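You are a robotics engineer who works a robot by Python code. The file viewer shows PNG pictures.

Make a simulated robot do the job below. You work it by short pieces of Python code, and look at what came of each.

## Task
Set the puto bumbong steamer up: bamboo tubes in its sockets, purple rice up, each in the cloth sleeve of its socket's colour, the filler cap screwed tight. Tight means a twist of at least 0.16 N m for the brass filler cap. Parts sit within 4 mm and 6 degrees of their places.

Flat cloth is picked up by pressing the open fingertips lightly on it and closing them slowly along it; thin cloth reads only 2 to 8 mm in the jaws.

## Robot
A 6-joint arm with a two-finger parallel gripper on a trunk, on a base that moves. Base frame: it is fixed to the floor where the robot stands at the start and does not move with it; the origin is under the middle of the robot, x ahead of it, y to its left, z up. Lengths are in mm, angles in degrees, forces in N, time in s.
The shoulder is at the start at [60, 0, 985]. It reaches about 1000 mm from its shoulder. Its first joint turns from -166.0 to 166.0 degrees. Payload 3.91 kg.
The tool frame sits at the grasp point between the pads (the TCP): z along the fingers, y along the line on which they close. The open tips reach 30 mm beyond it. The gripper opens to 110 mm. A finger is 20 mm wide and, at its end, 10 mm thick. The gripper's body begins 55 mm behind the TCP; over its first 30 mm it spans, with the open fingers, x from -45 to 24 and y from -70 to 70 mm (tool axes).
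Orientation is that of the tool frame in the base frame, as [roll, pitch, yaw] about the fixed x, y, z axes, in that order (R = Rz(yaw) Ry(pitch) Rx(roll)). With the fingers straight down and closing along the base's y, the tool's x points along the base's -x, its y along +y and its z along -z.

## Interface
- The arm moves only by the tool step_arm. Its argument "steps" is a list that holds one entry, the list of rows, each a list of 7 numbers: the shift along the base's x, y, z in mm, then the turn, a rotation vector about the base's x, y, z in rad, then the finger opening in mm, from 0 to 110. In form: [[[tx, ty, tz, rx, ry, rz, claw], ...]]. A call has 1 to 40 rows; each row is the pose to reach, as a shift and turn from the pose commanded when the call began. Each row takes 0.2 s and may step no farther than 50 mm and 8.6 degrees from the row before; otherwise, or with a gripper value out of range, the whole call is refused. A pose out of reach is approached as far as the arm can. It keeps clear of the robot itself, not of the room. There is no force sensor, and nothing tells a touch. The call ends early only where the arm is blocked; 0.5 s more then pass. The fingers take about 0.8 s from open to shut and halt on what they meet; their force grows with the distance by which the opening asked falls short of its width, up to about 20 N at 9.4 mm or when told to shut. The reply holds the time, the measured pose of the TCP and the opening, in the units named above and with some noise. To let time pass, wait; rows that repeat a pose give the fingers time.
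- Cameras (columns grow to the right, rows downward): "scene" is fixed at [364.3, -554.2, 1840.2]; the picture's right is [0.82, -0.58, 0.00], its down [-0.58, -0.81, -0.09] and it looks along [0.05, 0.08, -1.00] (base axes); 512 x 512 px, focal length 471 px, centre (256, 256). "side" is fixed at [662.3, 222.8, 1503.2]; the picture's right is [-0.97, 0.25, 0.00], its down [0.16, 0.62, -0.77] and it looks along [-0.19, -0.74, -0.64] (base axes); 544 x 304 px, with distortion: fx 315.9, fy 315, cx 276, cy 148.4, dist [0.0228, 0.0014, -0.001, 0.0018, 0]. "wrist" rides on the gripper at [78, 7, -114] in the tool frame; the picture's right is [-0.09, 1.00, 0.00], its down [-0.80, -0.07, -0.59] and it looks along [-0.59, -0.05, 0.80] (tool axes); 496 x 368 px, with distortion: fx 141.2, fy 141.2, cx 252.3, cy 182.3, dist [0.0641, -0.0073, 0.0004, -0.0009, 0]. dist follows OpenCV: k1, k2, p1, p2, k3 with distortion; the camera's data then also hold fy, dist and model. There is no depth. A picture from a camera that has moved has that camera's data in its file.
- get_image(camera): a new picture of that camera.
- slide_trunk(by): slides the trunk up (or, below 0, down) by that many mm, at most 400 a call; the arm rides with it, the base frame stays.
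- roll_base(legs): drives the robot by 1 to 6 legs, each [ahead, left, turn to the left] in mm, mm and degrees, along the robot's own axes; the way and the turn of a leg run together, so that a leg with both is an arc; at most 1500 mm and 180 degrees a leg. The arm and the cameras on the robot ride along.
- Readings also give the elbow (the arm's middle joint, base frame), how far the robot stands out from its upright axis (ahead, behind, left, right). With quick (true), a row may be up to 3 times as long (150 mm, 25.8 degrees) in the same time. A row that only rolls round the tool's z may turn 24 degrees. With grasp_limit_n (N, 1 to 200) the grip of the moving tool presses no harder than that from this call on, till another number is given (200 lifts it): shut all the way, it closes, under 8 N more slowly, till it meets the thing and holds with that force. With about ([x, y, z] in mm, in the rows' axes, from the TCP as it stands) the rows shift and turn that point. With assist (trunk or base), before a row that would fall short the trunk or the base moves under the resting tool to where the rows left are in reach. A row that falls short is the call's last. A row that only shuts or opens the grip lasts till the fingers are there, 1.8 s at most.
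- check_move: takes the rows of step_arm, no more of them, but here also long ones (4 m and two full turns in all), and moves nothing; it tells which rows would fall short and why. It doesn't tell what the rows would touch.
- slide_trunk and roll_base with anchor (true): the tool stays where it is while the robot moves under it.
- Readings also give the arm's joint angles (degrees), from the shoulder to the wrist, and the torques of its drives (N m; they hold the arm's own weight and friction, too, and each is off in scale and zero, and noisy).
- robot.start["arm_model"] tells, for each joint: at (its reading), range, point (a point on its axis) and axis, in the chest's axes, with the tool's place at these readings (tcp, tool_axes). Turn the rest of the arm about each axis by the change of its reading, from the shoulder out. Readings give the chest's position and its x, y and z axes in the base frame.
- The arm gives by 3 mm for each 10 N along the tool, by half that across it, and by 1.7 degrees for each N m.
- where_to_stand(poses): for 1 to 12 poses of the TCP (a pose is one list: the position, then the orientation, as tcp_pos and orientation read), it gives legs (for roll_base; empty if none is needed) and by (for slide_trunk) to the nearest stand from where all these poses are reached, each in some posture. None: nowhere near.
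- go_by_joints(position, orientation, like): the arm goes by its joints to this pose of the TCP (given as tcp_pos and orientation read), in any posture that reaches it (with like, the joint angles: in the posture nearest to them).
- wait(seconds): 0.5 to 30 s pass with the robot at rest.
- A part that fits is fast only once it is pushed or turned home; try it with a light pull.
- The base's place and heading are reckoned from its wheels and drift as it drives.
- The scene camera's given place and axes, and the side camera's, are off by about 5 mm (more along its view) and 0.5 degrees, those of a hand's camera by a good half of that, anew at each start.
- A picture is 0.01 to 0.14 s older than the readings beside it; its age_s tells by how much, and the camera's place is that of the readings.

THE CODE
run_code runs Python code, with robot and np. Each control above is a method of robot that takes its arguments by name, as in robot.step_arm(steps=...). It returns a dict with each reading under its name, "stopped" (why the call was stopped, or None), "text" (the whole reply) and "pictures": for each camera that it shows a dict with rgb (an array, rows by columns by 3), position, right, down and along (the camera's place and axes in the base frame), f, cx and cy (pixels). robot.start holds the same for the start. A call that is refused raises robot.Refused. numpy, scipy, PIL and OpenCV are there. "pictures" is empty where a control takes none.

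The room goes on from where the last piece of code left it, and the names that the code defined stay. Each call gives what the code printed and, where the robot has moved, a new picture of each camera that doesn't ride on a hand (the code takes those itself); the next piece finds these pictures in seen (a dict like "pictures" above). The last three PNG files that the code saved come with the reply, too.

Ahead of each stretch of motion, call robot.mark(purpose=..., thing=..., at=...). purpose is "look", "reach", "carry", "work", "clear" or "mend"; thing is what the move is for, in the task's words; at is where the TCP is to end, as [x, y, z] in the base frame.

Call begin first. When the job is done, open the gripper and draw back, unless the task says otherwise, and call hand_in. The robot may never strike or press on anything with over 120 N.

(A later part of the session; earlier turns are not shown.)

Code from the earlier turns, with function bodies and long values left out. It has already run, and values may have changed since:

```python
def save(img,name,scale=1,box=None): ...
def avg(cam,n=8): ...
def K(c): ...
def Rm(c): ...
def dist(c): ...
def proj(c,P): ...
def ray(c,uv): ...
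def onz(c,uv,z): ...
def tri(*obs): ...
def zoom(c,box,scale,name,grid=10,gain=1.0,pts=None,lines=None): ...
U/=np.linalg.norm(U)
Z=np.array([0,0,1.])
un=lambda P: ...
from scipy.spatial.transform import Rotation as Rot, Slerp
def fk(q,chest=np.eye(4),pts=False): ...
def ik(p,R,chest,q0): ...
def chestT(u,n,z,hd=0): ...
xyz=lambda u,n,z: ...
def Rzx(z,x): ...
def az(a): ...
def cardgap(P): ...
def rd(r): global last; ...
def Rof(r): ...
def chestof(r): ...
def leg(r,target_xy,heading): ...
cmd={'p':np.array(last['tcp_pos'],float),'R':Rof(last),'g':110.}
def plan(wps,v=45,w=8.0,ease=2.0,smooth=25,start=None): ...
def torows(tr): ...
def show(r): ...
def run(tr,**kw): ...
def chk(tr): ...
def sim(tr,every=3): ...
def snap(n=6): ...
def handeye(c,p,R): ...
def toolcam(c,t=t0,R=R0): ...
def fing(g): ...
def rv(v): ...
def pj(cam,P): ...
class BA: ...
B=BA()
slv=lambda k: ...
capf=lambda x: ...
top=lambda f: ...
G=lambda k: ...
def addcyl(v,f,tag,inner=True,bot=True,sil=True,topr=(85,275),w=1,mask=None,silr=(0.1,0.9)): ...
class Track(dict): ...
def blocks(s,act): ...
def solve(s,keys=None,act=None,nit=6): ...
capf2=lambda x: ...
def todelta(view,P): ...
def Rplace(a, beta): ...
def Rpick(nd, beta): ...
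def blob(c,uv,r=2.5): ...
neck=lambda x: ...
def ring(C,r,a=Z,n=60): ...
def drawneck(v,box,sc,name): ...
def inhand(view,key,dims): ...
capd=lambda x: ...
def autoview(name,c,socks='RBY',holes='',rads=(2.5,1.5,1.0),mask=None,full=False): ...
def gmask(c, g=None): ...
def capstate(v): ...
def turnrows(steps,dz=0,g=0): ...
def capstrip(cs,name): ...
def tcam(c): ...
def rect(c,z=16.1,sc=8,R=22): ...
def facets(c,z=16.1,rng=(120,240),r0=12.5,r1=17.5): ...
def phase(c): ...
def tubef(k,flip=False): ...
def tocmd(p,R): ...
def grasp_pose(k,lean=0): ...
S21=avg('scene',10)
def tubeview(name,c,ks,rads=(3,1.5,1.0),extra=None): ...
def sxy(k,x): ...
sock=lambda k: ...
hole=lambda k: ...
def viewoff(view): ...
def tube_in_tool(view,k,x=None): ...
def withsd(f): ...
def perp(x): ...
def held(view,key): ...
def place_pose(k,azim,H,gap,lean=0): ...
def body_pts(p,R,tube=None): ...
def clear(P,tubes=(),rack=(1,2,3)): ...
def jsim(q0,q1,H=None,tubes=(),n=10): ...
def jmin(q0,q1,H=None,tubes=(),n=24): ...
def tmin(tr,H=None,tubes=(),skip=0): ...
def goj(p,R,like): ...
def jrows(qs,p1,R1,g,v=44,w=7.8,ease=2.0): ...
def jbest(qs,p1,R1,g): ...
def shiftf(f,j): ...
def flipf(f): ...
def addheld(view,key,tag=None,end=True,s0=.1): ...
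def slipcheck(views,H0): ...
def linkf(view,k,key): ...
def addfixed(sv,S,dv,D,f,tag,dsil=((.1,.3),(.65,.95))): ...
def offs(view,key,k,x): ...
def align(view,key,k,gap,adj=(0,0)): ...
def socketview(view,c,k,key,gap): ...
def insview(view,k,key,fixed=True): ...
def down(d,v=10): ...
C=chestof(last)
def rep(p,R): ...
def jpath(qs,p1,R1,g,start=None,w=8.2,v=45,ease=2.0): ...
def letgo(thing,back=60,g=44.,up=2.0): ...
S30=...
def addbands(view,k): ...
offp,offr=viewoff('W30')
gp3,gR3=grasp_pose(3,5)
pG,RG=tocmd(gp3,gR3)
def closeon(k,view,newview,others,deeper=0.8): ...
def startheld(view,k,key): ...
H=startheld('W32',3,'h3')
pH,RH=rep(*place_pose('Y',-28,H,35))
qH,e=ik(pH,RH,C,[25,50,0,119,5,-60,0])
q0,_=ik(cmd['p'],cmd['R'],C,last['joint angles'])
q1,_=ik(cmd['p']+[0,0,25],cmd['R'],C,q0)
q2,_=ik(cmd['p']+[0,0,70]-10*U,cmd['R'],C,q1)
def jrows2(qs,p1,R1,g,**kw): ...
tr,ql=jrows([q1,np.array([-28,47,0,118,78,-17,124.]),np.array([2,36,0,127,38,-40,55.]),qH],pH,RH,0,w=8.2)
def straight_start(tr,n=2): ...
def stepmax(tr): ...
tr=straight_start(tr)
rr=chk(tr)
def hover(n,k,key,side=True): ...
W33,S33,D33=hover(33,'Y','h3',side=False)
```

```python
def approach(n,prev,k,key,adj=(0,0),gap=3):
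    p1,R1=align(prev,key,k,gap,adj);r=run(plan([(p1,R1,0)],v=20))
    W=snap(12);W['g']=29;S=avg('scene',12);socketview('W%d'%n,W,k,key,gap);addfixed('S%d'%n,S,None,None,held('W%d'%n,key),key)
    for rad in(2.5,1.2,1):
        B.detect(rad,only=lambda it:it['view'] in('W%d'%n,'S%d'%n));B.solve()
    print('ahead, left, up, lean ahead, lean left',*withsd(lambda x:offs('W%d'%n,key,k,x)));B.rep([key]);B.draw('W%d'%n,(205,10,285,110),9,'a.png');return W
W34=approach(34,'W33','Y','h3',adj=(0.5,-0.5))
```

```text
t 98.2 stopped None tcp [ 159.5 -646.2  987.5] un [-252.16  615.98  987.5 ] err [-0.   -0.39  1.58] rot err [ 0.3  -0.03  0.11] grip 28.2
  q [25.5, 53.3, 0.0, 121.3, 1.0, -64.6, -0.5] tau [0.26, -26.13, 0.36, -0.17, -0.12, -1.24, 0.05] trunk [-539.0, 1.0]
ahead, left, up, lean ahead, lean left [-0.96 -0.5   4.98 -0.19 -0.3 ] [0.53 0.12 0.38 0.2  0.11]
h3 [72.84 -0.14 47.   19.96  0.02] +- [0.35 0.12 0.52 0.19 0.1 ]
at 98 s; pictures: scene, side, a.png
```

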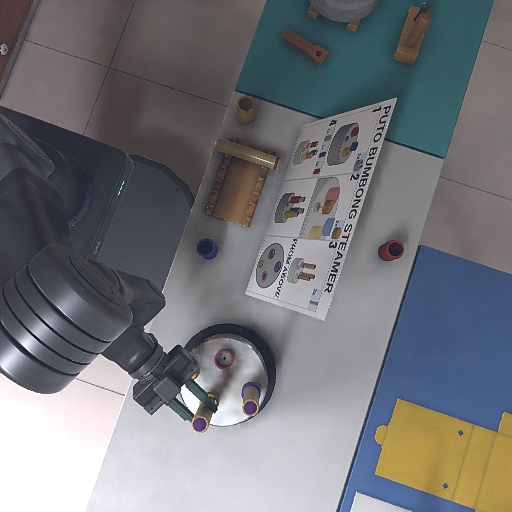

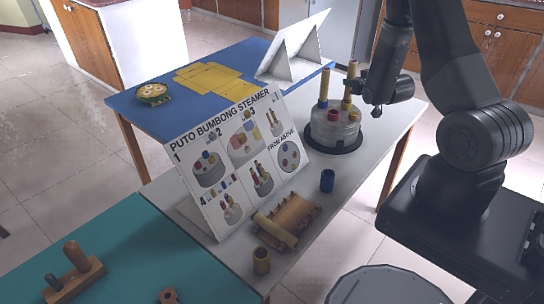

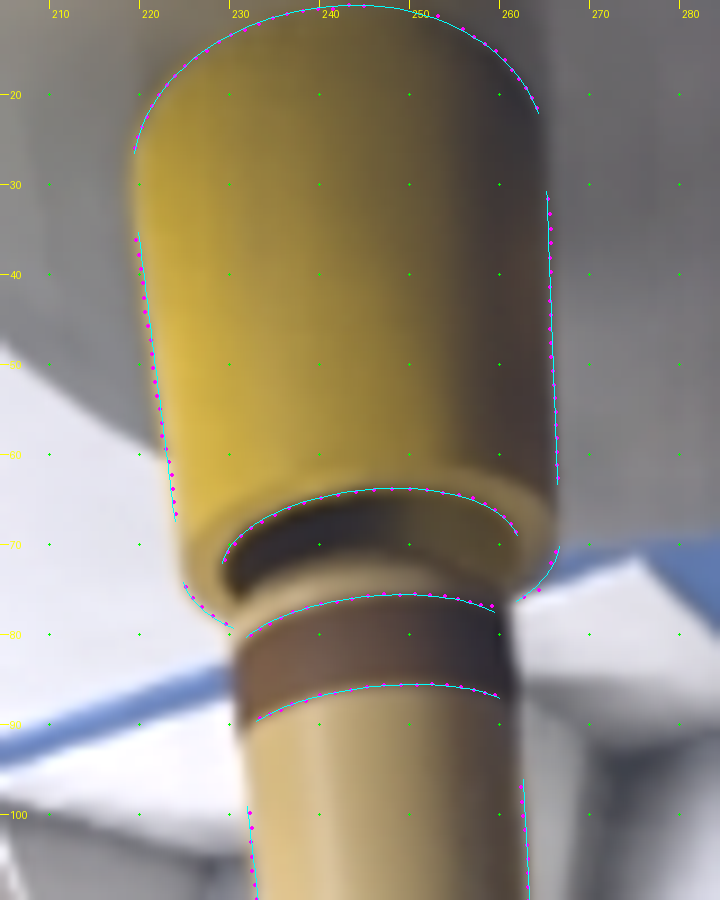

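```python
def insert(prev,k,key,adj=(0,0)):
    o=np.array(offs(prev,key,k,B.x));f=cmd['R'][:,2]*[1,1,0];f/=np.linalg.norm(f);l=np.cross(Z,f)
    lat=(adj[0]-o[0])*f+(adj[1]-o[1])*l;p0=cmd['p'].copy();R=cmd['R'];tau0=last['joint torques'];ez=viewoff(prev)[0][2]
    r=run([(p0+lat-[0,0,max(0,o[2]-3)],R,0),(p0+lat-[0,0,o[2]],R,0),(p0+lat-[0,0,o[2]+4],R,0)])
    return r,tau0
r,tau0=insert('W34','Y','h3')
W35=insview('W35','Y','h3');o=offs('W35','h3','Y',B.x)
if o[2]<-2.8 and r['joint torques'][5]-tau0[5]<0.5:
    r=down(12)
    if r['joint torques'][5]-tau0[5]<0.5:
        r=down(o[2]-12+27.2+1.5)
        W36=insview('W36','Y','h3');B.draw('W36',(170,20,330,170),6,'a.png')
else: B.draw('W35',(205,10,285,110),9,'a.png')
```

```text
t 99.2 stopped None tcp [ 160.2 -645.8  975.7] un [-251.36  616.07  975.7 ] err [ 0.08  0.9  -1.24] rot err [ 0.41 -0.08  0.2 ] grip 28.2
  q [25.5, 55.3, 0.0, 120.7, 1.1, -65.9, -0.4] tau [-0.16, -26.3, 0.17, 0.15, -0.01, -1.23, 0.01] trunk [-539.0, 1.0]
W35 ahead, left, up, lean ahead, lean left [ 0.16 -0.19 -5.4  -0.2  -0.27] pose off [-0.58 -0.07 -0.76] [ 0.36 -0.12  0.14]
t 100.1 stopped None tcp [ 161.1 -646.   963.9] un [-250.75  616.76  963.9 ] err [ 0.98  0.7  -1.04] rot err [0.49 0.04 0.12] grip 28.2
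  q [25.3, 57.5, 0.0, 120.1, 1.3, -67.4, -0.5] tau [-0.94, -28.73, -0.01, 0.08, -0.13, -1.11, 0.02] trunk [-539.0, 1.0]
t 100.9 stopped None tcp [ 160.8 -645.6  954.4] un [-250.76  616.26  954.4 ] err [0.68 1.1  0.76] rot err [0.18 0.13 0.14] grip 28.2
  q [25.1, 59.4, 0.0, 119.7, 1.6, -69.2, -0.6] tau [-2.17, -24.0, -0.04, 1.07, -0.37, -0.13, 0.02] trunk [-539.0, 1.0]
W36 ahead, left, up, lean ahead, lean left [ -0.47   0.42 -26.25   0.02  -0.54] pose off [0.32 0.99 1.61] [0.12 0.12 0.05]
at 101 s; pictures: scene, side, a.png
```

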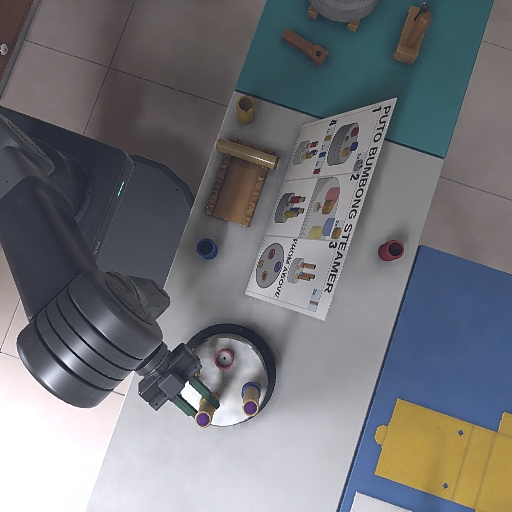

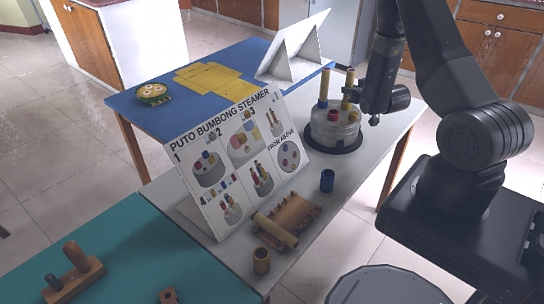

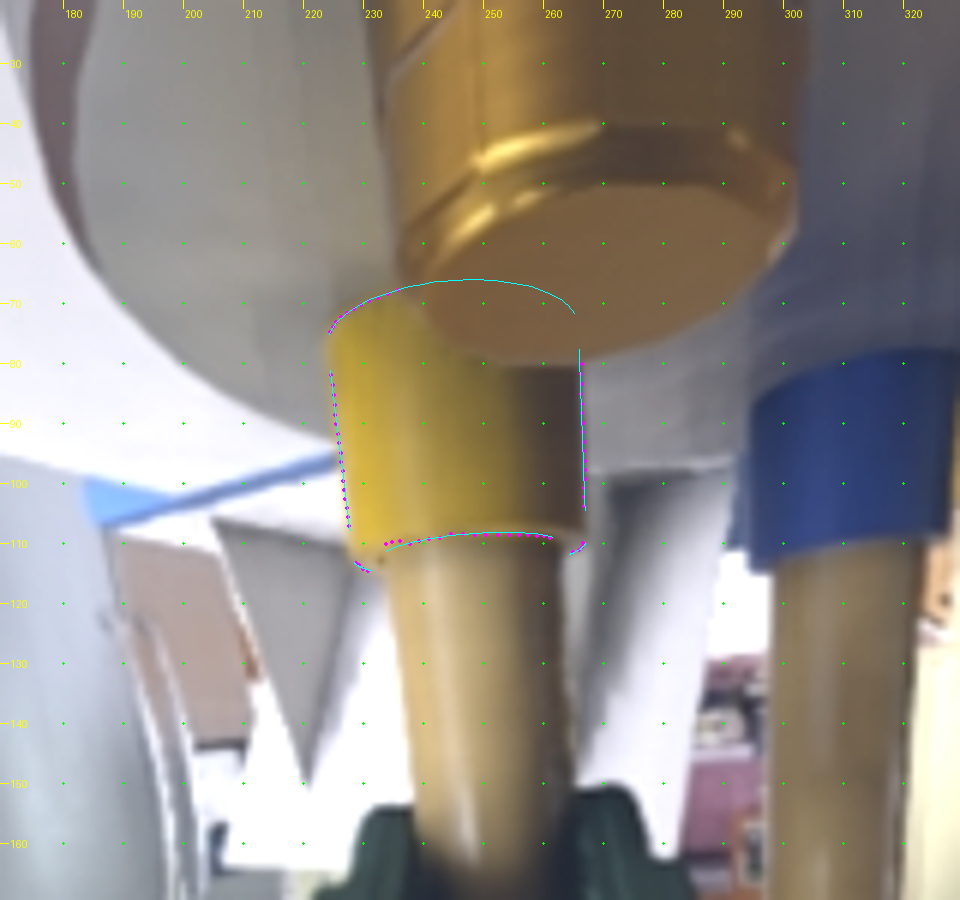

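```python
r=letgo('bamboo tube in the yellow socket',back=60,up=1.5);W37=snap();W37['g']=44
gp1,gR1=grasp_pose(1,2);pP,RP=rep(gp1+60*Z,gR1)
qP,e=ik(pP,RP,C,[-41,50,0,108,118,-16,98]);print(qP.round(0))
best=None
for qm in [np.array([3,38,0,128,38,-44,36.]),np.array([3,36,0,128,40,-42,36.]),np.array([0,36,0,126,44,-40,38.])]:
    tr,ql=jrows([qm,qP],pP,RP,44,w=8.2);print(len(tr),tmin(tr,None,'BY',skip=1))
tr,ql=jrows([np.array([3,38,0,128,38,-44,36.]),qP],pP,RP,44,w=8.2)
for (p,R,g),q in list(zip(tr,ql))[::2]:print(un(p).round(0),q.round(0),clear(body_pts(p,R),'BY'))
rr=chk(tr)
```

```text
t 102.5 stopped None tcp [ 153.7 -590.7  976.6] un [-224.12  567.73  976.6 ] err [0.95 0.03 1.14] rot err [0.18 0.13 0.04] grip 43.9
  q [25.0, 57.2, 0.0, 129.1, 1.6, -76.4, -0.4] tau [0.32, -24.5, 0.08, 1.42, 0.0, -1.13, -0.03] trunk [-539.0, 1.0]
[-41.  51.   0. 106. 120. -16.  97.]
22 {'card': 112, 'steamer': 69, 'sleeves': 46, 'rack': 31, 'chest': 71, 'TB': 76, 'TY': 43}
22 {'card': 112, 'steamer': 72, 'sleeves': 46, 'rack': 31, 'chest': 71, 'TB': 77, 'TY': 42}
22 {'card': 107, 'steamer': 71, 'sleeves': 46, 'rack': 31, 'chest': 72, 'TB': 75, 'TY': 43}
[-223.  568.  979.] [ 24.  56.   0. 129.   3. -75.   2.] {'card': 200, 'steamer': 62, 'sleeves': 176, 'rack': 265, 'chest': 65, 'TB': 81, 'TY': 41}
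[-206.  574. 1002.] [ 18.  48.   0. 129.  14. -64.  13.] {'card': 197, 'steamer': 76, 'sleeves': 164, 'rack': 251, 'chest': 84, 'TB': 76, 'TY': 45}
[-178.  574. 1016.] [ 11.  42.   0. 129.  24. -54.  23.] {'card': 190, 'steamer': 82, 'sleeves': 169, 'rack': 247, 'chest': 109, 'TB': 81, 'TY': 60}
[-144.  569. 1011.] [  5.  38.   0. 128.  35. -46.  33.] {'card': 173, 'steamer': 74, 'sleeves': 168, 'rack': 232, 'chest': 110, 'TB': 98, 'TY': 93}
[-104.  560.  991.] [ -2.  38.   0. 127.  46. -40.  43.] {'card': 154, 'steamer': 75, 'sleeves': 164, 'rack': 217, 'chest': 105, 'TB': 126, 'TY': 126}
[-58. 553. 971.] [ -8.  38.   0. 126.  58. -34.  53.] {'card': 137, 'steamer': 96, 'sleeves': 120, 'rack': 195, 'chest': 94, 'TB': 160, 'TY': 165}
[ -5. 551. 954.] [-15.  39.   0. 123.  69. -29.  62.] {'card': 127, 'steamer': 116, 'sleeves': 81, 'rack': 153, 'chest': 85, 'TB': 201, 'TY': 209}
[ 55. 549. 937.] [-21.  40.   0. 120.  81. -24.  71.] {'card': 121, 'steamer': 160, 'sleeves': 63, 'rack': 101, 'chest': 84, 'TB': 252, 'TY': 254}
[123. 548. 920.] [-28.  42.   0. 117.  93. -20.  80.] {'card': 115, 'steamer': 222, 'sleeves': 86, 'rack': 74, 'chest': 90, 'TB': 309, 'TY': 313}
[196. 542. 899.] [-34.  45.   0. 112. 106. -18.  89.] {'card': 112, 'steamer': 285, 'sleeves': 114, 'rack': 58, 'chest': 113, 'TB': 367, 'TY': 387}
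[263. 529. 872.] [-40.  50.   0. 107. 118. -17.  96.] {'card': 113, 'steamer': 338, 'sleeves': 56, 'rack': 36, 'chest': 101, 'TB': 427, 'TY': 447}
22 rows: every row is in reach
at 103 s; pictures: scene, side
```

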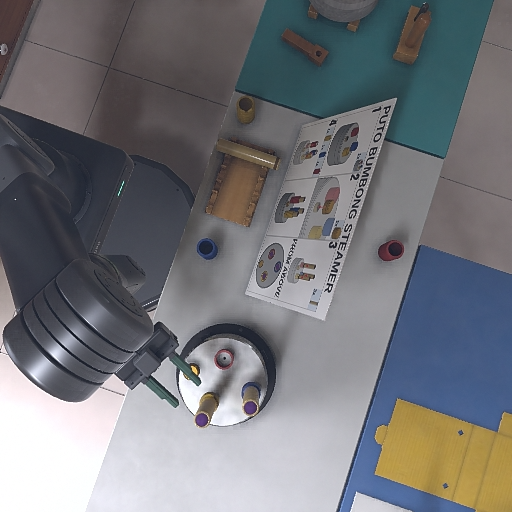

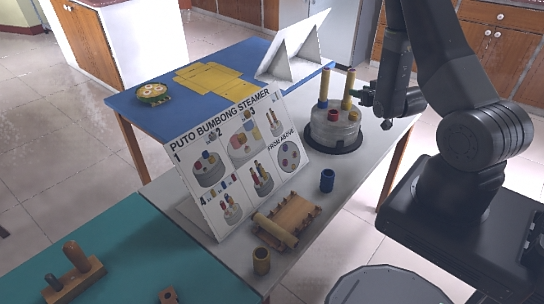

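```python
robot.mark(purpose='reach',thing='bamboo tube (last one)',at=[float(a) for a in rep(gp1,gR1)[0]])
r=run(tr);W38=snap(10);W38['g']=44
tubeview('W38',W38,(1,));addbands('W38',1);addcyl('W38',slv('Y'),'lY',mask=gmask(W38))
for rad in(3,1.2,1):
    B.detect(rad,only=lambda it:it['view']=='W38');print(B.solve())
B.rep(['tz','t1','v_W38']);B.draw('W38',(100,30,400,210),4,'a.png')
res=np.concatenate([i['r'] for i in B.items if i['view']=='W38' and i['tag']=='t1' and len(i['e'][0])]);print(len(res),np.median(np.abs(res)))
if len(res)>60 and np.median(np.abs(res))<.35:
    offp,offr=viewoff('W38');print(offp,offr)
    gp1,gR1=grasp_pose(1,2);pG,RG=tocmd(gp1,gR1)
    tr=plan([(pG,RG,44)],v=16,ease=1.5);rr=chk(tr)
    if 'every row' in rr['text']:
        r=run(tr);W39=snap(10);W39['g']=44
        tubeview('W39',W39,(1,));addbands('W39',1)
        for rad in(2.5,1.2,1):
            B.detect(rad,only=lambda it:it['view']=='W39');print(B.solve())
        print(*withsd(lambda x:tube_in_tool('W39',1,x)))
        B.draw('W39',(60,30,360,210),4,'b.png')
```

```text
t 108.1 stopped None tcp [ 530.7 -263.   866.1] un [273.59 525.32 866.1 ] err [ 0.55  1.03 -1.2 ] rot err [-0.06 -0.08  0.14] grip 43.9
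  q [-41.6, 51.0, 0.0, 106.3, 119.2, -16.4, 97.9] tau [0.48, -27.4, 0.18, -1.2, 0.07, -0.25, -0.02] trunk [-539.0, 1.0]
594.2
590.3
589.9
tz [788.42] +- [0.56]
t1 [273.1  537.62  -0.17  -0.05  -0.13] +- [0.78 0.83 0.15 0.22 0.15]
v_W38 [-0.44 -0.49  0.49  0.03  0.01 -0.03] +- [0.32 0.34 0.4  0.11 0.11 0.1 ]
132 0.19042749383972818
[-0.34  0.38 -0.24] [-0.03 -0.08  0.05]
6 rows: every row is in reach
t 109.8 stopped None tcp [ 529.8 -265.   806.2] un [271.68 526.4  806.2 ] err [-0.85 -0.75 -1.08] rot err [-0.1  -0.16  0.06] grip 43.9
  q [-44.7, 60.9, 0.0, 102.6, 100.3, -15.3, 120.6] tau [-0.03, -29.33, -0.05, 0.48, -0.07, -0.25, 0.02] trunk [-539.0, 1.0]
600.4
599.1
599.4
[73.94 -0.82 44.61 20.17 -0.09] [0.35 0.18 0.67 0.19 0.12]
at 110 s; pictures: scene, side, a.png, b.png
```

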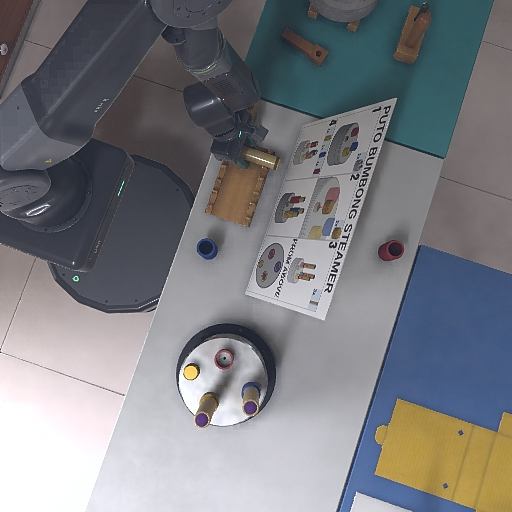

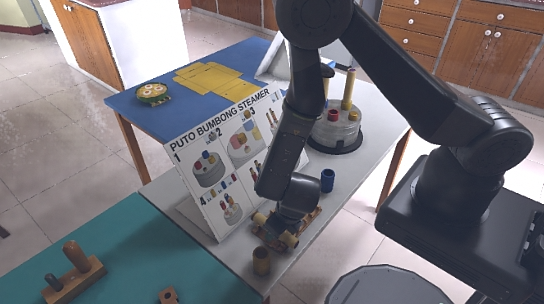

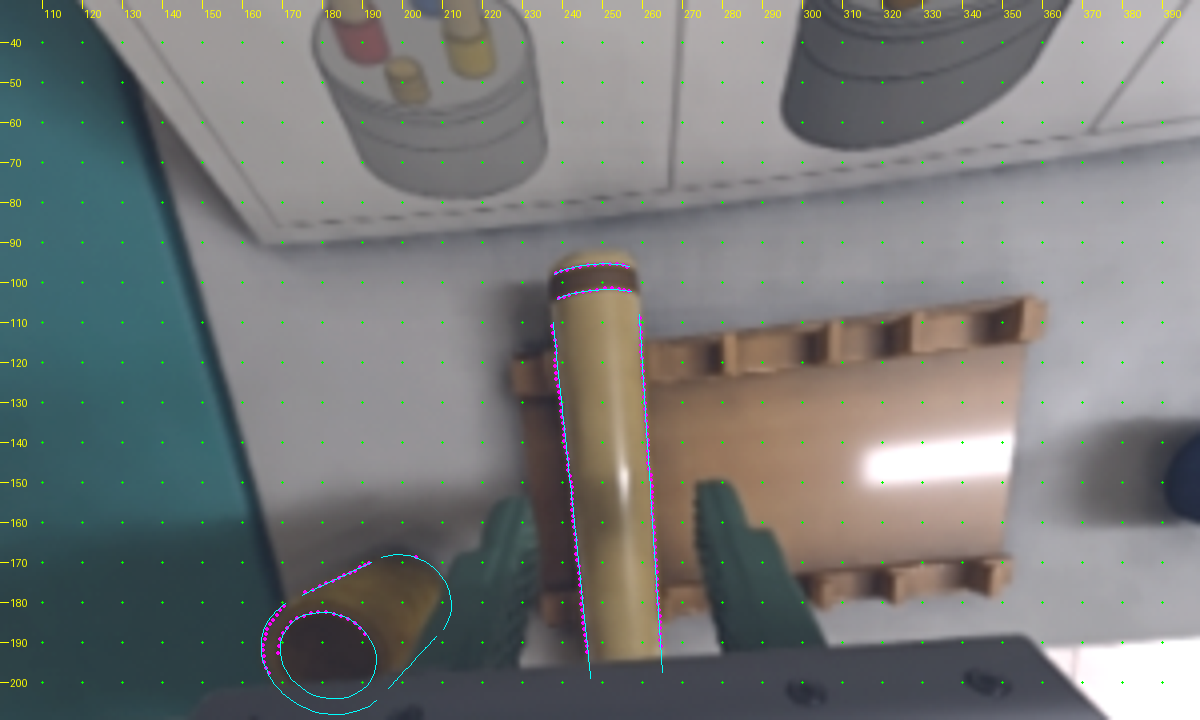

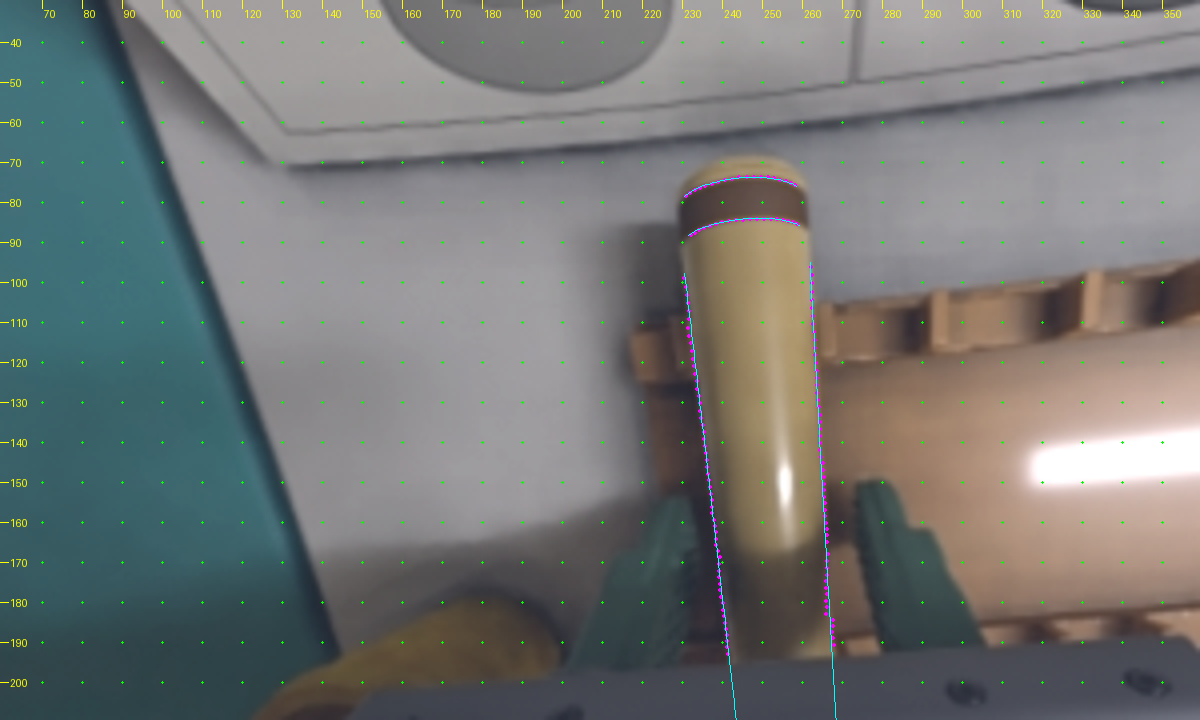

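```python
W40=closeon(1,'W39','W40',(),deeper=0)
H=startheld('W40',1,'h1')
pH,RH=rep(*place_pose('R',-20,H,33));qH,e=ik(pH,RH,C,[15,50,0,125,5,-65,0]);print(qH.round(0))
q0,_=ik(cmd['p'],cmd['R'],C,last['joint angles'])
q1,_=ik(cmd['p']+[0,0,30],cmd['R'],C,q0);print(q0.round(0),q1.round(0))
tr,ql=jrows([q1,np.array([-35,45,0,111,104,-18,96.]),np.array([-8,37,0,127,52,-40,50.]),qH],pH,RH,0,w=8.2)
tr=straight_start(tr);print(stepmax(tr))
for (p,R,g),q in list(zip(tr,ql)):print(un(p).round(0),q.round(0),clear(body_pts(p,R,H),'BY'))
rr=chk(tr)
```

```text
t 110.9 stopped None tcp [ 529.6 -264.7  805.9] un [271.7  526.04 805.9 ] err [-1.62 -0.86 -1.35] rot err [-0.07 -0.03  0.13] grip 28.0
  q [-44.6, 61.0, 0.0, 102.5, 100.7, -15.3, 120.0] tau [-0.05, -29.79, 0.19, -0.12, 0.04, -0.31, -0.05] trunk [-539.0, 1.0]
on rack [74.3  -1.29 45.33 20.08 -0.08]
605.6
h1 [74.67 -0.15 44.61 20.08 -0.03] +- [0.34 0.13 0.64 0.23 0.15]
[ 14.  48.   0. 128.   4. -66.  -0.]
[-45.  61.   0. 102. 102. -15. 118.] [-43.  56.   0. 104. 112. -16. 107.]
(np.float64(42.7), np.float64(8.0))
[274. 526. 809.] [-45.  60.   0. 103. 105. -15. 117.] {'card': 32, 'steamer': 345, 'sleeves': 21, 'rack': 0, 'chest': 81, 'TB': 437, 'TY': 457}
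[274. 526. 832.] [-43.  57.   0. 104. 111. -16. 108.] {'card': 43, 'steamer': 345, 'sleeves': 40, 'rack': 0, 'chest': 83, 'TB': 437, 'TY': 457}
[253. 540. 866.] [-40.  51.   0. 107. 110. -16. 102.] {'card': 50, 'steamer': 325, 'sleeves': 70, 'rack': 29, 'chest': 106, 'TB': 414, 'TY': 436}
[222. 550. 894.] [-37.  47.   0. 110. 106. -17.  98.] {'card': 57, 'steamer': 300, 'sleeves': 104, 'rack': 55, 'chest': 119, 'TB': 384, 'TY': 406}
[183. 554. 908.] [-33.  44.   0. 112. 102. -19.  93.] {'card': 61, 'steamer': 273, 'sleeves': 110, 'rack': 67, 'chest': 119, 'TB': 351, 'TY': 373}
[144. 554. 917.] [-30.  42.   0. 115.  97. -21.  88.] {'card': 66, 'steamer': 241, 'sleeves': 92, 'rack': 73, 'chest': 103, 'TB': 322, 'TY': 336}
[109. 553. 926.] [-27.  41.   0. 117.  91. -23.  83.] {'card': 72, 'steamer': 207, 'sleeves': 86, 'rack': 80, 'chest': 96, 'TB': 298, 'TY': 303}
[ 77. 551. 935.] [-24.  40.   0. 119.  86. -25.  79.] {'card': 78, 'steamer': 177, 'sleeves': 72, 'rack': 92, 'chest': 91, 'TB': 270, 'TY': 275}
[ 47. 550. 944.] [-21.  39.   0. 121.  81. -27.  74.] {'card': 85, 'steamer': 153, 'sleeves': 69, 'rack': 111, 'chest': 86, 'TB': 245, 'TY': 251}
[ 20. 549. 953.] [-19.  38.   0. 123.  76. -29.  70.] {'card': 90, 'steamer': 134, 'sleeves': 77, 'rack': 133, 'chest': 84, 'TB': 222, 'TY': 231}
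[ -4. 550. 962.] [-16.  38.   0. 124.  70. -32.  66.] {'card': 95, 'steamer': 121, 'sleeves': 89, 'rack': 149, 'chest': 85, 'TB': 202, 'TY': 212}
[-25. 553. 971.] [-14.  37.   0. 125.  65. -34.  61.] {'card': 99, 'steamer': 113, 'sleeves': 103, 'rack': 163, 'chest': 89, 'TB': 184, 'TY': 193}
[-45. 557. 980.] [-12.  37.   0. 126.  60. -36.  57.] {'card': 101, 'steamer': 109, 'sleeves': 122, 'rack': 178, 'chest': 97, 'TB': 167, 'TY': 176}
[-63. 564. 990.] [ -9.  37.   0. 127.  54. -39.  52.] {'card': 101, 'steamer': 94, 'sleeves': 141, 'rack': 193, 'chest': 107, 'TB': 151, 'TY': 158}
[-80. 572. 999.] [ -7.  37.   0. 127.  49. -41.  47.] {'card': 100, 'steamer': 84, 'sleeves': 152, 'rack': 208, 'chest': 112, 'TB': 135, 'TY': 137}
[ -95.  579. 1008.] [ -4.  37.   0. 127.  44. -44.  42.] {'card': 101, 'steamer': 79, 'sleeves': 163, 'rack': 218, 'chest': 115, 'TB': 121, 'TY': 121}
[-109.  586. 1014.] [ -2.  38.   0. 127.  39. -46.  37.] {'card': 105, 'steamer': 78, 'sleeves': 171, 'rack': 220, 'chest': 117, 'TB': 109, 'TY': 109}
[-121.  592. 1020.] [  1.  39.   0. 128.  34. -49.  32.] {'card': 111, 'steamer': 67, 'sleeves': 165, 'rack': 223, 'chest': 121, 'TB': 99, 'TY': 95}
[-132.  598. 1024.] [  3.  40.   0. 128.  29. -52.  27.] {'card': 119, 'steamer': 57, 'sleeves': 161, 'rack': 229, 'chest': 124, 'TB': 91, 'TY': 79}
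[-142.  603. 1026.] [  5.  41.   0. 128.  24. -54.  22.] {'card': 127, 'steamer': 50, 'sleeves': 160, 'rack': 234, 'chest': 128, 'TB': 84, 'TY': 65}
[-150.  608. 1026.] [  7.  42.   0. 128.  20. -57.  17.] {'card': 137, 'steamer': 46, 'sleeves': 161, 'rack': 236, 'chest': 122, 'TB': 79, 'TY': 53}
[-157.  613. 1024.] [ 10.  44.   0. 128.  15. -60.  11.] {'card': 146, 'steamer': 43, 'sleeves': 158, 'rack': 241, 'chest': 115, 'TB': 73, 'TY': 44}
[-162.  617. 1021.] [ 12.  46.   0. 128.   9. -63.   6.] {'card': 148, 'steamer': 38, 'sleeves': 158, 'rack': 247, 'chest': 109, 'TB': 65, 'TY': 38}
[-165.  619. 1017.] [ 14.  47.   0. 128.   6. -65.   1.] {'card': 147, 'steamer': 34, 'sleeves': 160, 'rack': 253, 'chest': 105, 'TB': 59, 'TY': 35}
[-166.  619. 1015.] [ 14.  48.   0. 128.   4. -66.  -0.] {'card': 147, 'steamer': 32, 'sleeves': 162, 'rack': 255, 'chest': 103, 'TB': 59, 'TY': 35}
25 rows: every row is in reach
at 111 s; pictures: scene, side
```

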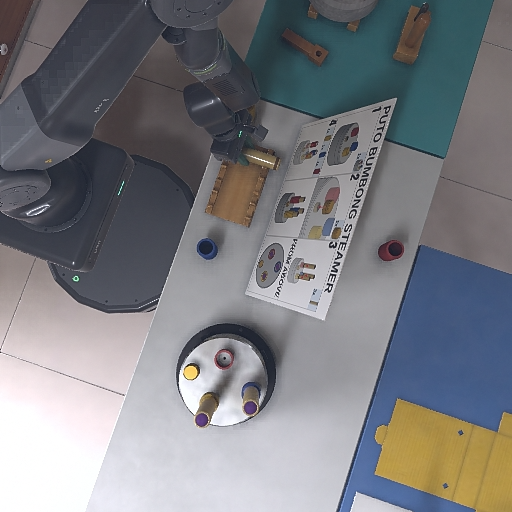

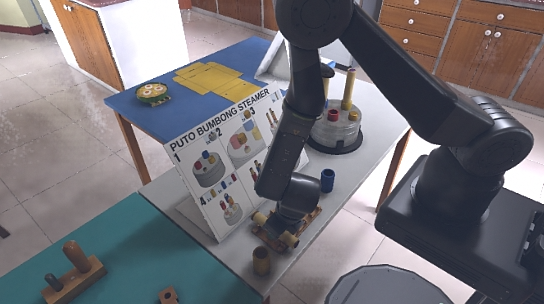

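```python
robot.mark(purpose='carry',thing='bamboo tube to the red socket',at=[float(a) for a in pH-[0,0,60]])
r=run(tr)
W41,S41,D41=hover(41,'R','h1',side=False)
for rad in(3,1.2,1):
    B.detect(rad,only=lambda it:it['view'] in('W41','S41'));print(B.solve())
o,sd=withsd(lambda x:offs('W41','h1','R',x));print('ahead, left, up, lean ahead, lean left',o,sd);B.rep(['h1','v_W41'])
B.draw('W41',(170,0,330,160),5,'b.png');B.draw('S41',(195,345,255,405),12,'c.png')
if abs(o[0])<4 and abs(o[1])<4 and 28<o[2]<38 and np.abs(B.x['v_W41'][:3]).max()<1.5:
    W42=approach(42,'W41','R','h1',adj=(0.7,0),gap=3)
```

```text
t 116.8 stopped None tcp [ 229.4 -597.5 1017.5] un [-166.99  617.86 1017.5 ] err [-1.5  -0.26  2.13] rot err [ 0.29 -0.17  0.12] grip 27.8
  q [14.8, 47.6, 0.0, 128.1, 3.6, -65.6, 0.0] tau [-0.37, -24.07, 0.13, 0.43, -0.01, -1.23, -0.02] trunk [-539.0, 1.0]
W41 [74.76 -0.21 44.62 20.08 -0.24]
644.5
619.3
619.1
ahead, left, up, lean ahead, lean left [ 1.19 -0.96 33.68 -0.29  0.24] [0.58 0.18 0.43 0.21 0.12]
h1 [74.73 -0.25 44.97 20.04 -0.02] +- [0.34 0.12 0.54 0.19 0.12]
v_W41 [ 0.02 -0.2  -0.62  0.03  0.08  0.  ] +- [0.26 0.41 0.33 0.11 0.09 0.12]
t 118.1 stopped None tcp [ 232.1 -596.4  984.5] un [-164.16  618.56  984.5 ] err [ 0.18 -0.39 -0.11] rot err [ 0.25 -0.07  0.18] grip 27.8
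  q [14.1, 54.7, 0.0, 127.4, 4.3, -72.2, 0.0] tau [-0.24, -24.38, 0.14, 1.05, 0.06, -1.26, 0.03] trunk [-539.0, 1.0]
ahead, left, up, lean ahead, lean left [ 0.01  1.06  2.21  0.04 -0.09] [0.5  0.11 0.37 0.19 0.11]
h1 [74.73 -0.27 44.89 20.09 -0.02] +- [0.34 0.11 0.5  0.18 0.11]
at 118 s; pictures: scene, side, b.png, c.png, a.png
```

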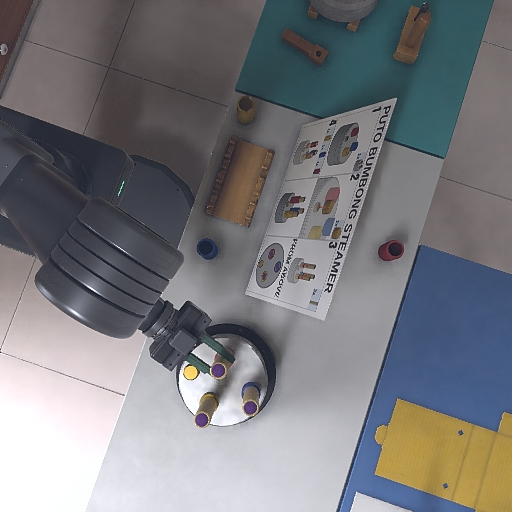

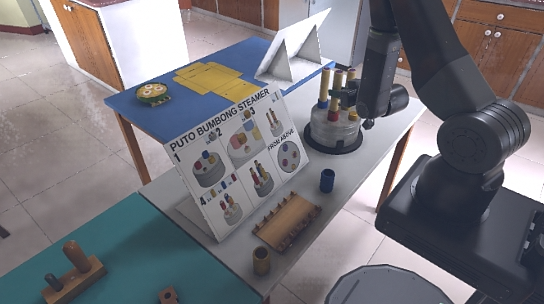

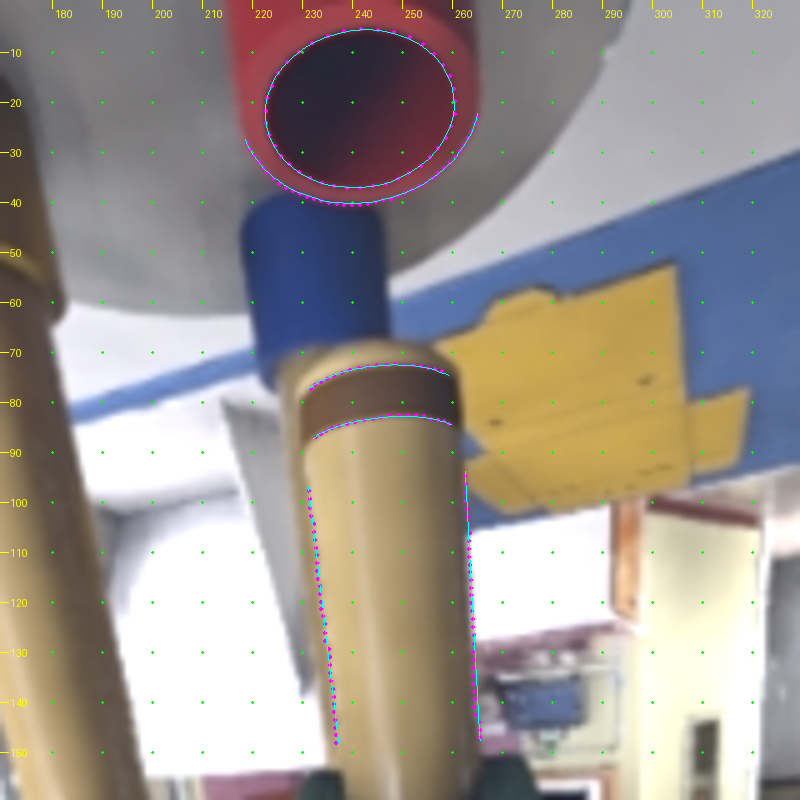

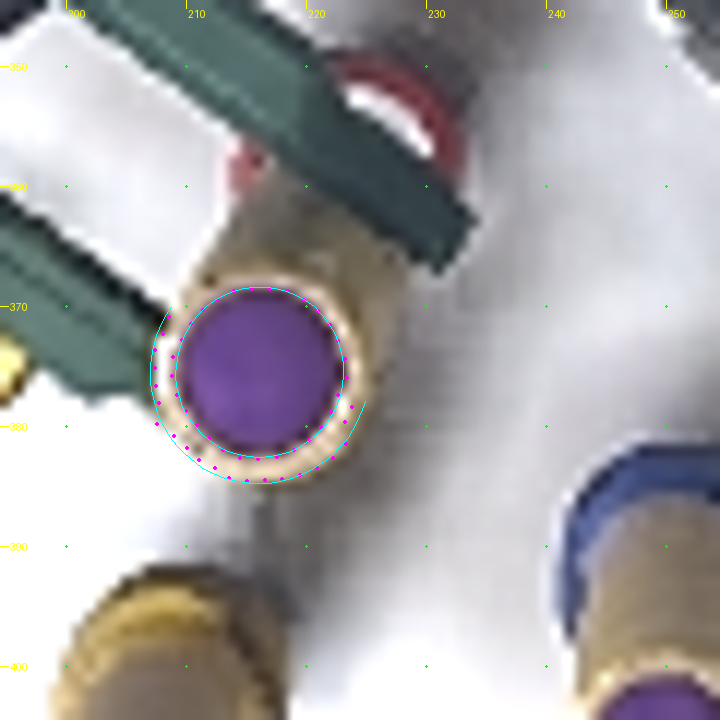

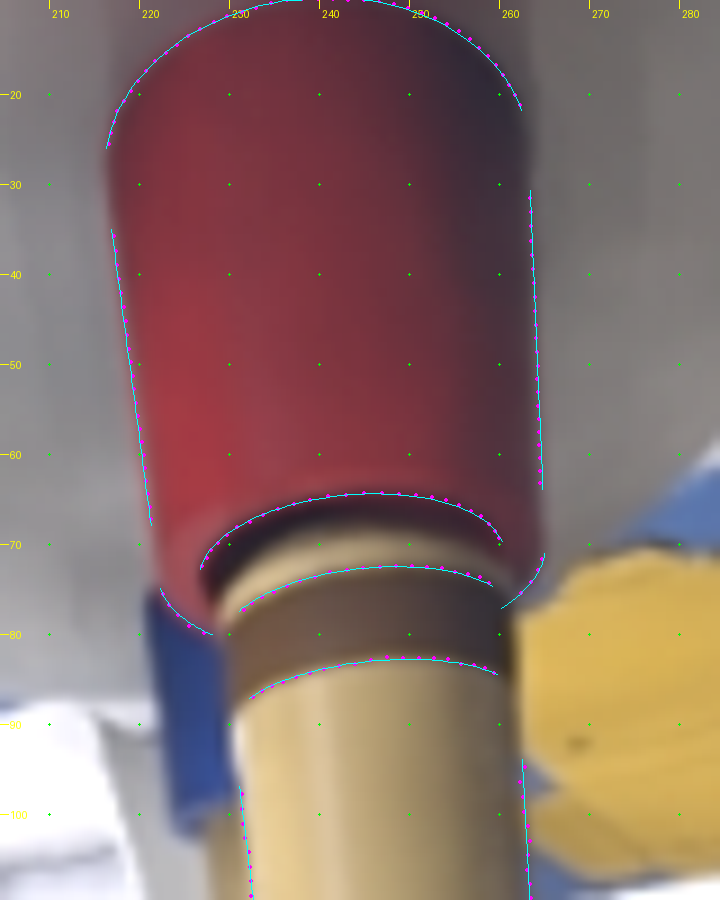

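```python
r,tau0=insert('W42','R','h1')
W43=insview('W43','R','h1');o=offs('W43','h1','R',B.x)
if o[2]<-2.8 and r['joint torques'][5]-tau0[5]<0.5:
    r=down(12)
    if r['joint torques'][5]-tau0[5]<0.5:
        r=down(o[2]-12+27.2+1.5)
        W44=insview('W44','R','h1');B.draw('W44',(170,20,330,170),6,'a.png')
else: B.draw('W43',(205,10,285,110),9,'a.png')
```

```text
t 119.0 stopped None tcp [ 232.3 -597.2  977. ] un [-164.47  619.32  977.  ] err [ 1.4  -0.91 -1.4 ] rot err [ 0.25 -0.07  0.28] grip 27.8
  q [14.3, 56.2, 0.0, 127.0, 4.2, -73.1, 0.1] tau [-0.47, -26.4, 0.04, 0.85, 0.05, -1.09, -0.04] trunk [-539.0, 1.0]
W43 ahead, left, up, lean ahead, lean left [ 0.56  0.09 -5.02 -0.01 -0.06] pose off [ 0.41 -1.23 -0.85] [ 0.33 -0.07  0.2 ]
t 120.1 stopped None tcp [ 231.4 -596.5  966.1] un [-164.78  618.23  966.1 ] err [ 0.5  -0.21 -0.3 ] rot err [ 0.34 -0.04  0.08] grip 27.8
  q [14.4, 58.7, 0.0, 126.5, 4.0, -75.2, 0.3] tau [-0.14, -25.88, 0.2, 1.5, 0.12, -1.23, -0.05] trunk [-539.0, 1.0]
t 120.9 stopped None tcp [ 231.2 -597.3  955. ] un [-165.42  618.75  955.  ] err [ 0.3  -1.01  0.28] rot err [-0.04 -0.15  0.18] grip 27.8
  q [14.3, 61.0, 0.0, 126.1, 4.0, -77.3, 0.4] tau [0.01, -22.22, 0.16, 2.05, 0.01, -0.02, 0.04] trunk [-539.0, 1.0]
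W44 ahead, left, up, lean ahead, lean left [ -0.24  -0.03 -26.75   0.26  -0.03] pose off [-0.07 -0.12  1.03] [ 0.08 -0.17  0.17]
at 121 s; pictures: scene, side, a.png
```

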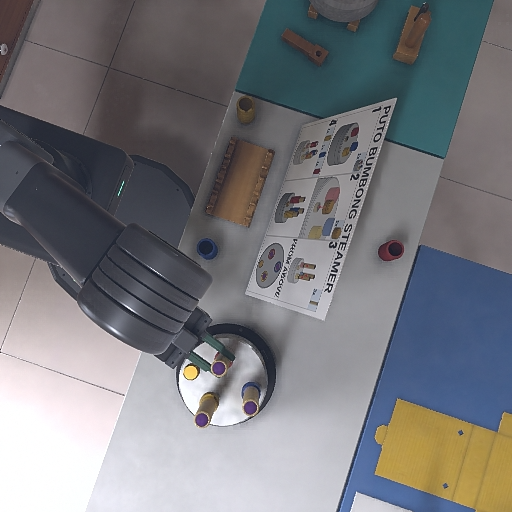

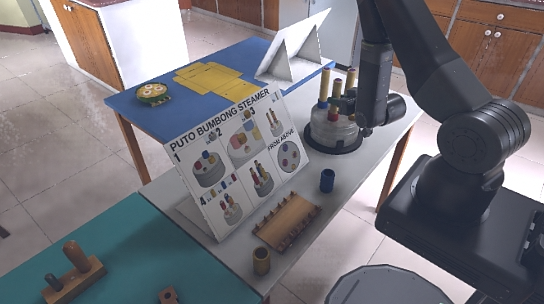

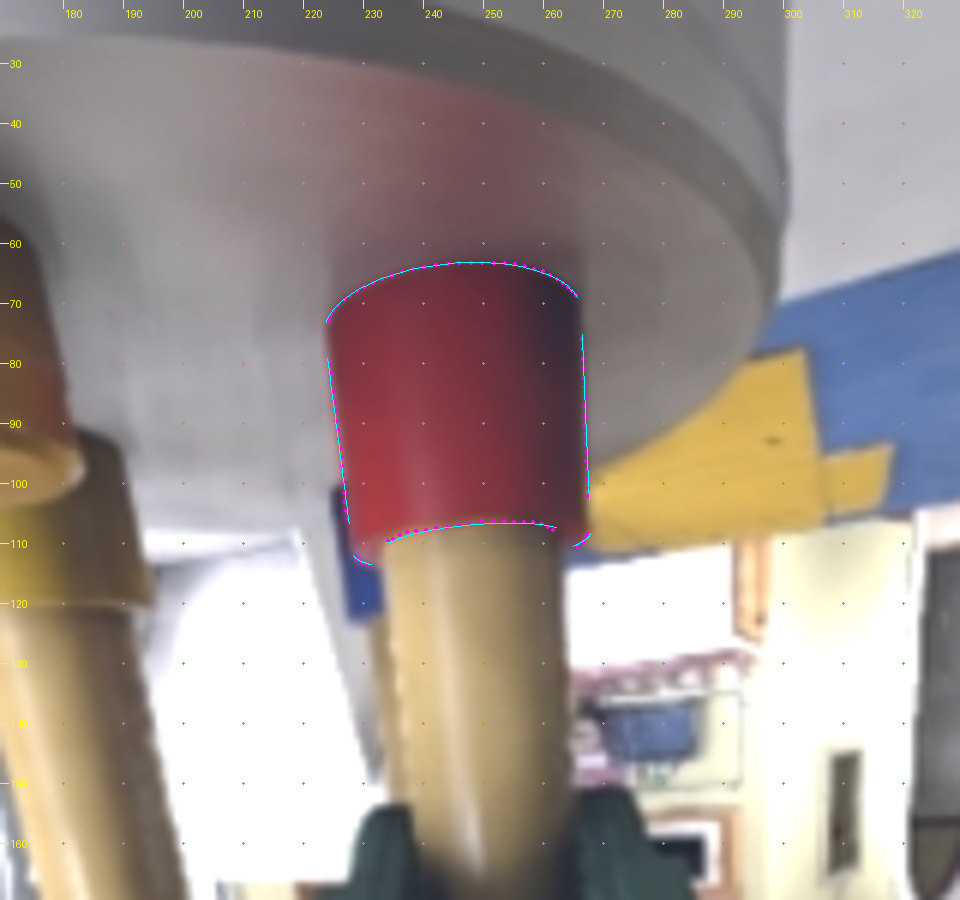

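```python
r=letgo('bamboo tube in the red socket',back=55,up=1.5);W45=snap();W45['g']=44
SZ=11.   # sleeve's top this far beyond the TCP: tips 19 mm down its side
def sleeve_pose(k,xaz,up=0):
    Ct=slv(k)(B.x)[0];return Ct+[0,0,SZ+up],Rzx(-Z,az(xaz))
pP,RP=rep(*sleeve_pose('B',180,62));qP,e=ik(pP,RP,C,[-12,45,0,122,0,15,12]);print(qP.round(0))
qG,e=ik(*rep(*sleeve_pose('B',180)),C,qP);print(qG.round(1))
q0,_=ik(cmd['p'],cmd['R'],C,last['joint angles'])
for via in ([],[np.array([2,42,0,132,2,-35,6.])],[np.array([0,41,0,131,2,-30,7.])]):
    tr,ql=jbest(via+[qP],pP,RP,58);print(tmin(tr,None,'BYR',skip=1))
for (p,R,g),q in list(zip(tr,ql)):print(un(p).round(0),q.round(0),clear(body_pts(p,R),'R'))
rr=chk(tr)
```

```text
t 122.5 stopped None tcp [ 217.4 -546.4  973.7] un [-146.55  569.51  973.7 ] err [ 0.38  0.03 -1.13] rot err [ 0.15 -0.1   0.08] grip 43.9
  q [13.2, 60.8, 0.0, 134.5, 5.0, -85.4, 1.3] tau [-0.4, -23.72, 0.04, 2.51, 0.22, -1.06, 0.02] trunk [-539.0, 1.0]
[-14.  44.   0. 122.  -0.  14.  12.]
[-13.7  55.7   0.  120.4  -0.4   3.8  12.7]
rows 12 nearest to straight wrist 2.0
{'card': 77, 'steamer': 14, 'sleeves': 31, 'rack': 84, 'chest': 55, 'TB': 105, 'TY': 85, 'TR': 24}
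rows 13 nearest to straight wrist 2.0
{'card': 110, 'steamer': 57, 'sleeves': 44, 'rack': 85, 'chest': 58, 'TB': 103, 'TY': 79, 'TR': 19}
rows 13 nearest to straight wrist 1.5
{'card': 107, 'steamer': 58, 'sleeves': 45, 'rack': 85, 'chest': 60, 'TB': 102, 'TY': 83, 'TR': 20}
[-142.  573.  977.] [ 12.  59.   0. 135.   5. -82.   2.] {'card': 146, 'steamer': 59, 'sleeves': 134, 'rack': 219, 'chest': 55, 'TR': 34}
[-125.  583.  982.] [ 10.  53.   0. 134.   4. -71.   3.] {'card': 132, 'steamer': 62, 'sleeves': 136, 'rack': 217, 'chest': 60, 'TR': 20}
[-105.  589.  984.] [  8.  48.   0. 134.   4. -60.   4.] {'card': 120, 'steamer': 61, 'sleeves': 142, 'rack': 214, 'chest': 66, 'TR': 20}
[-85. 591. 980.] [  5.  44.   0. 133.   3. -49.   5.] {'card': 111, 'steamer': 58, 'sleeves': 148, 'rack': 212, 'chest': 72, 'TR': 36}
[-66. 588. 971.] [  3.  42.   0. 132.   3. -40.   6.] {'card': 107, 'steamer': 59, 'sleeves': 147, 'rack': 209, 'chest': 76, 'TR': 55}
[-50. 580. 959.] [  1.  41.   0. 131.   2. -32.   7.] {'card': 107, 'steamer': 66, 'sleeves': 125, 'rack': 187, 'chest': 77, 'TR': 67}
[-36. 570. 946.] [ -1.  41.   0. 130.   2. -25.   8.] {'card': 110, 'steamer': 73, 'sleeves': 102, 'rack': 166, 'chest': 77, 'TR': 74}
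[-22. 561. 934.] [ -4.  41.   0. 129.   1. -18.   8.] {'card': 114, 'steamer': 88, 'sleeves': 82, 'rack': 146, 'chest': 73, 'TR': 83}
[ -7. 552. 924.] [ -6.  41.   0. 128.   1. -10.   9.] {'card': 118, 'steamer': 105, 'sleeves': 67, 'rack': 129, 'chest': 73, 'TR': 93}
[  6. 543. 916.] [ -8.  42.   0. 126.   1.  -2.  10.] {'card': 124, 'steamer': 112, 'sleeves': 57, 'rack': 113, 'chest': 76, 'TR': 104}
[ 19. 533. 909.] [-11.  42.   0. 124.   0.   5.  11.] {'card': 131, 'steamer': 116, 'sleeves': 49, 'rack': 99, 'chest': 80, 'TR': 116}
[ 30. 524. 903.] [-13.  43.   0. 123.  -0.  12.  12.] {'card': 138, 'steamer': 121, 'sleeves': 45, 'rack': 88, 'chest': 85, 'TR': 127}
[ 34. 520. 902.] [-14.  44.   0. 122.  -0.  14.  12.] {'card': 142, 'steamer': 124, 'sleeves': 45, 'rack': 85, 'chest': 87, 'TR': 132}
13 rows: every row is in reach
at 123 s; pictures: scene, side
```

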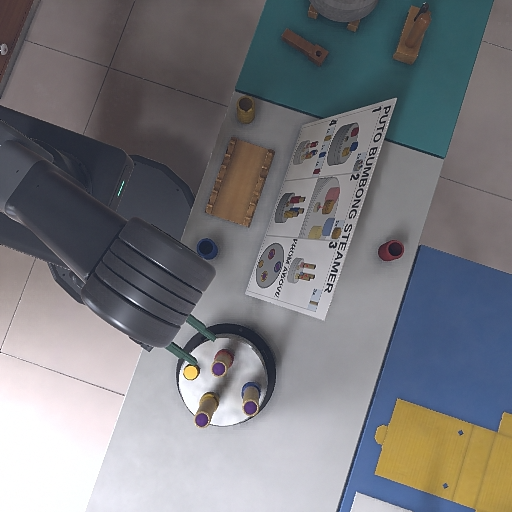

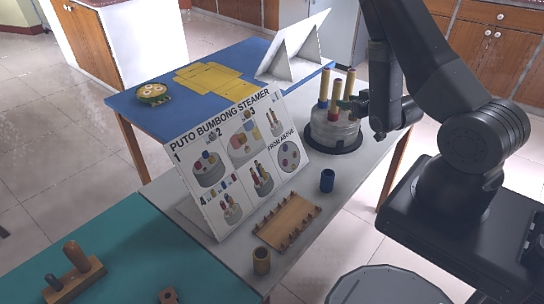

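```python
tr,ql=jbest([np.array([5,52,0,136,3,-66,4.]),np.array([-3,42,0,132,2,-30,8.]),qP],pP,RP,58);print(tmin(tr,None,'BYR'))
rr=chk(tr)
if 'every row' in rr['text']:
    robot.mark(purpose='reach',thing='blue sleeve',at=[float(a) for a in pP-[0,0,62]])
    r=run(tr);W46=snap(10);W46['g']=58;S46=avg('scene',16);D46=avg('side',16)
    B.view('W46',W46,'wrist','B');addcyl('W46',slv('B'),'lB',mask=gmask(W46))
    for rad in(3,1.2,1):
        B.detect(rad,only=lambda it:it['view']=='W46');B.solve(['v_W46'])
    B.draw('W46',(215,95,290,170),13,'a.png',gain=1.8);zoom(W46,(215,95,290,170),13,'b.png',gain=2.2,grid=0);zoom(S46,(175,335,280,440),8,'c.png')
```

```text
rows 13 nearest to straight wrist 1.9
{'card': 112, 'steamer': 53, 'sleeves': 44, 'rack': 85, 'chest': 50, 'TB': 109, 'TY': 75, 'TR': 27}
13 rows: every row is in reach
t 126.5 stopped None tcp [ 329.7 -412.   903.4] un [ 23.39 527.16 903.4 ] err [ -4.21 -12.45   1.29] rot err [-1.87 -4.25 -0.95] grip 56.8
  q [-10.3, 44.0, 0.0, 121.6, 8.9, 10.2, 1.1] tau [-0.08, -22.28, 0.12, -0.09, -0.15, -0.08, -0.01] trunk [-542.0, -2.0]
at 127 s; pictures: scene, side, a.png, b.png, c.png
```

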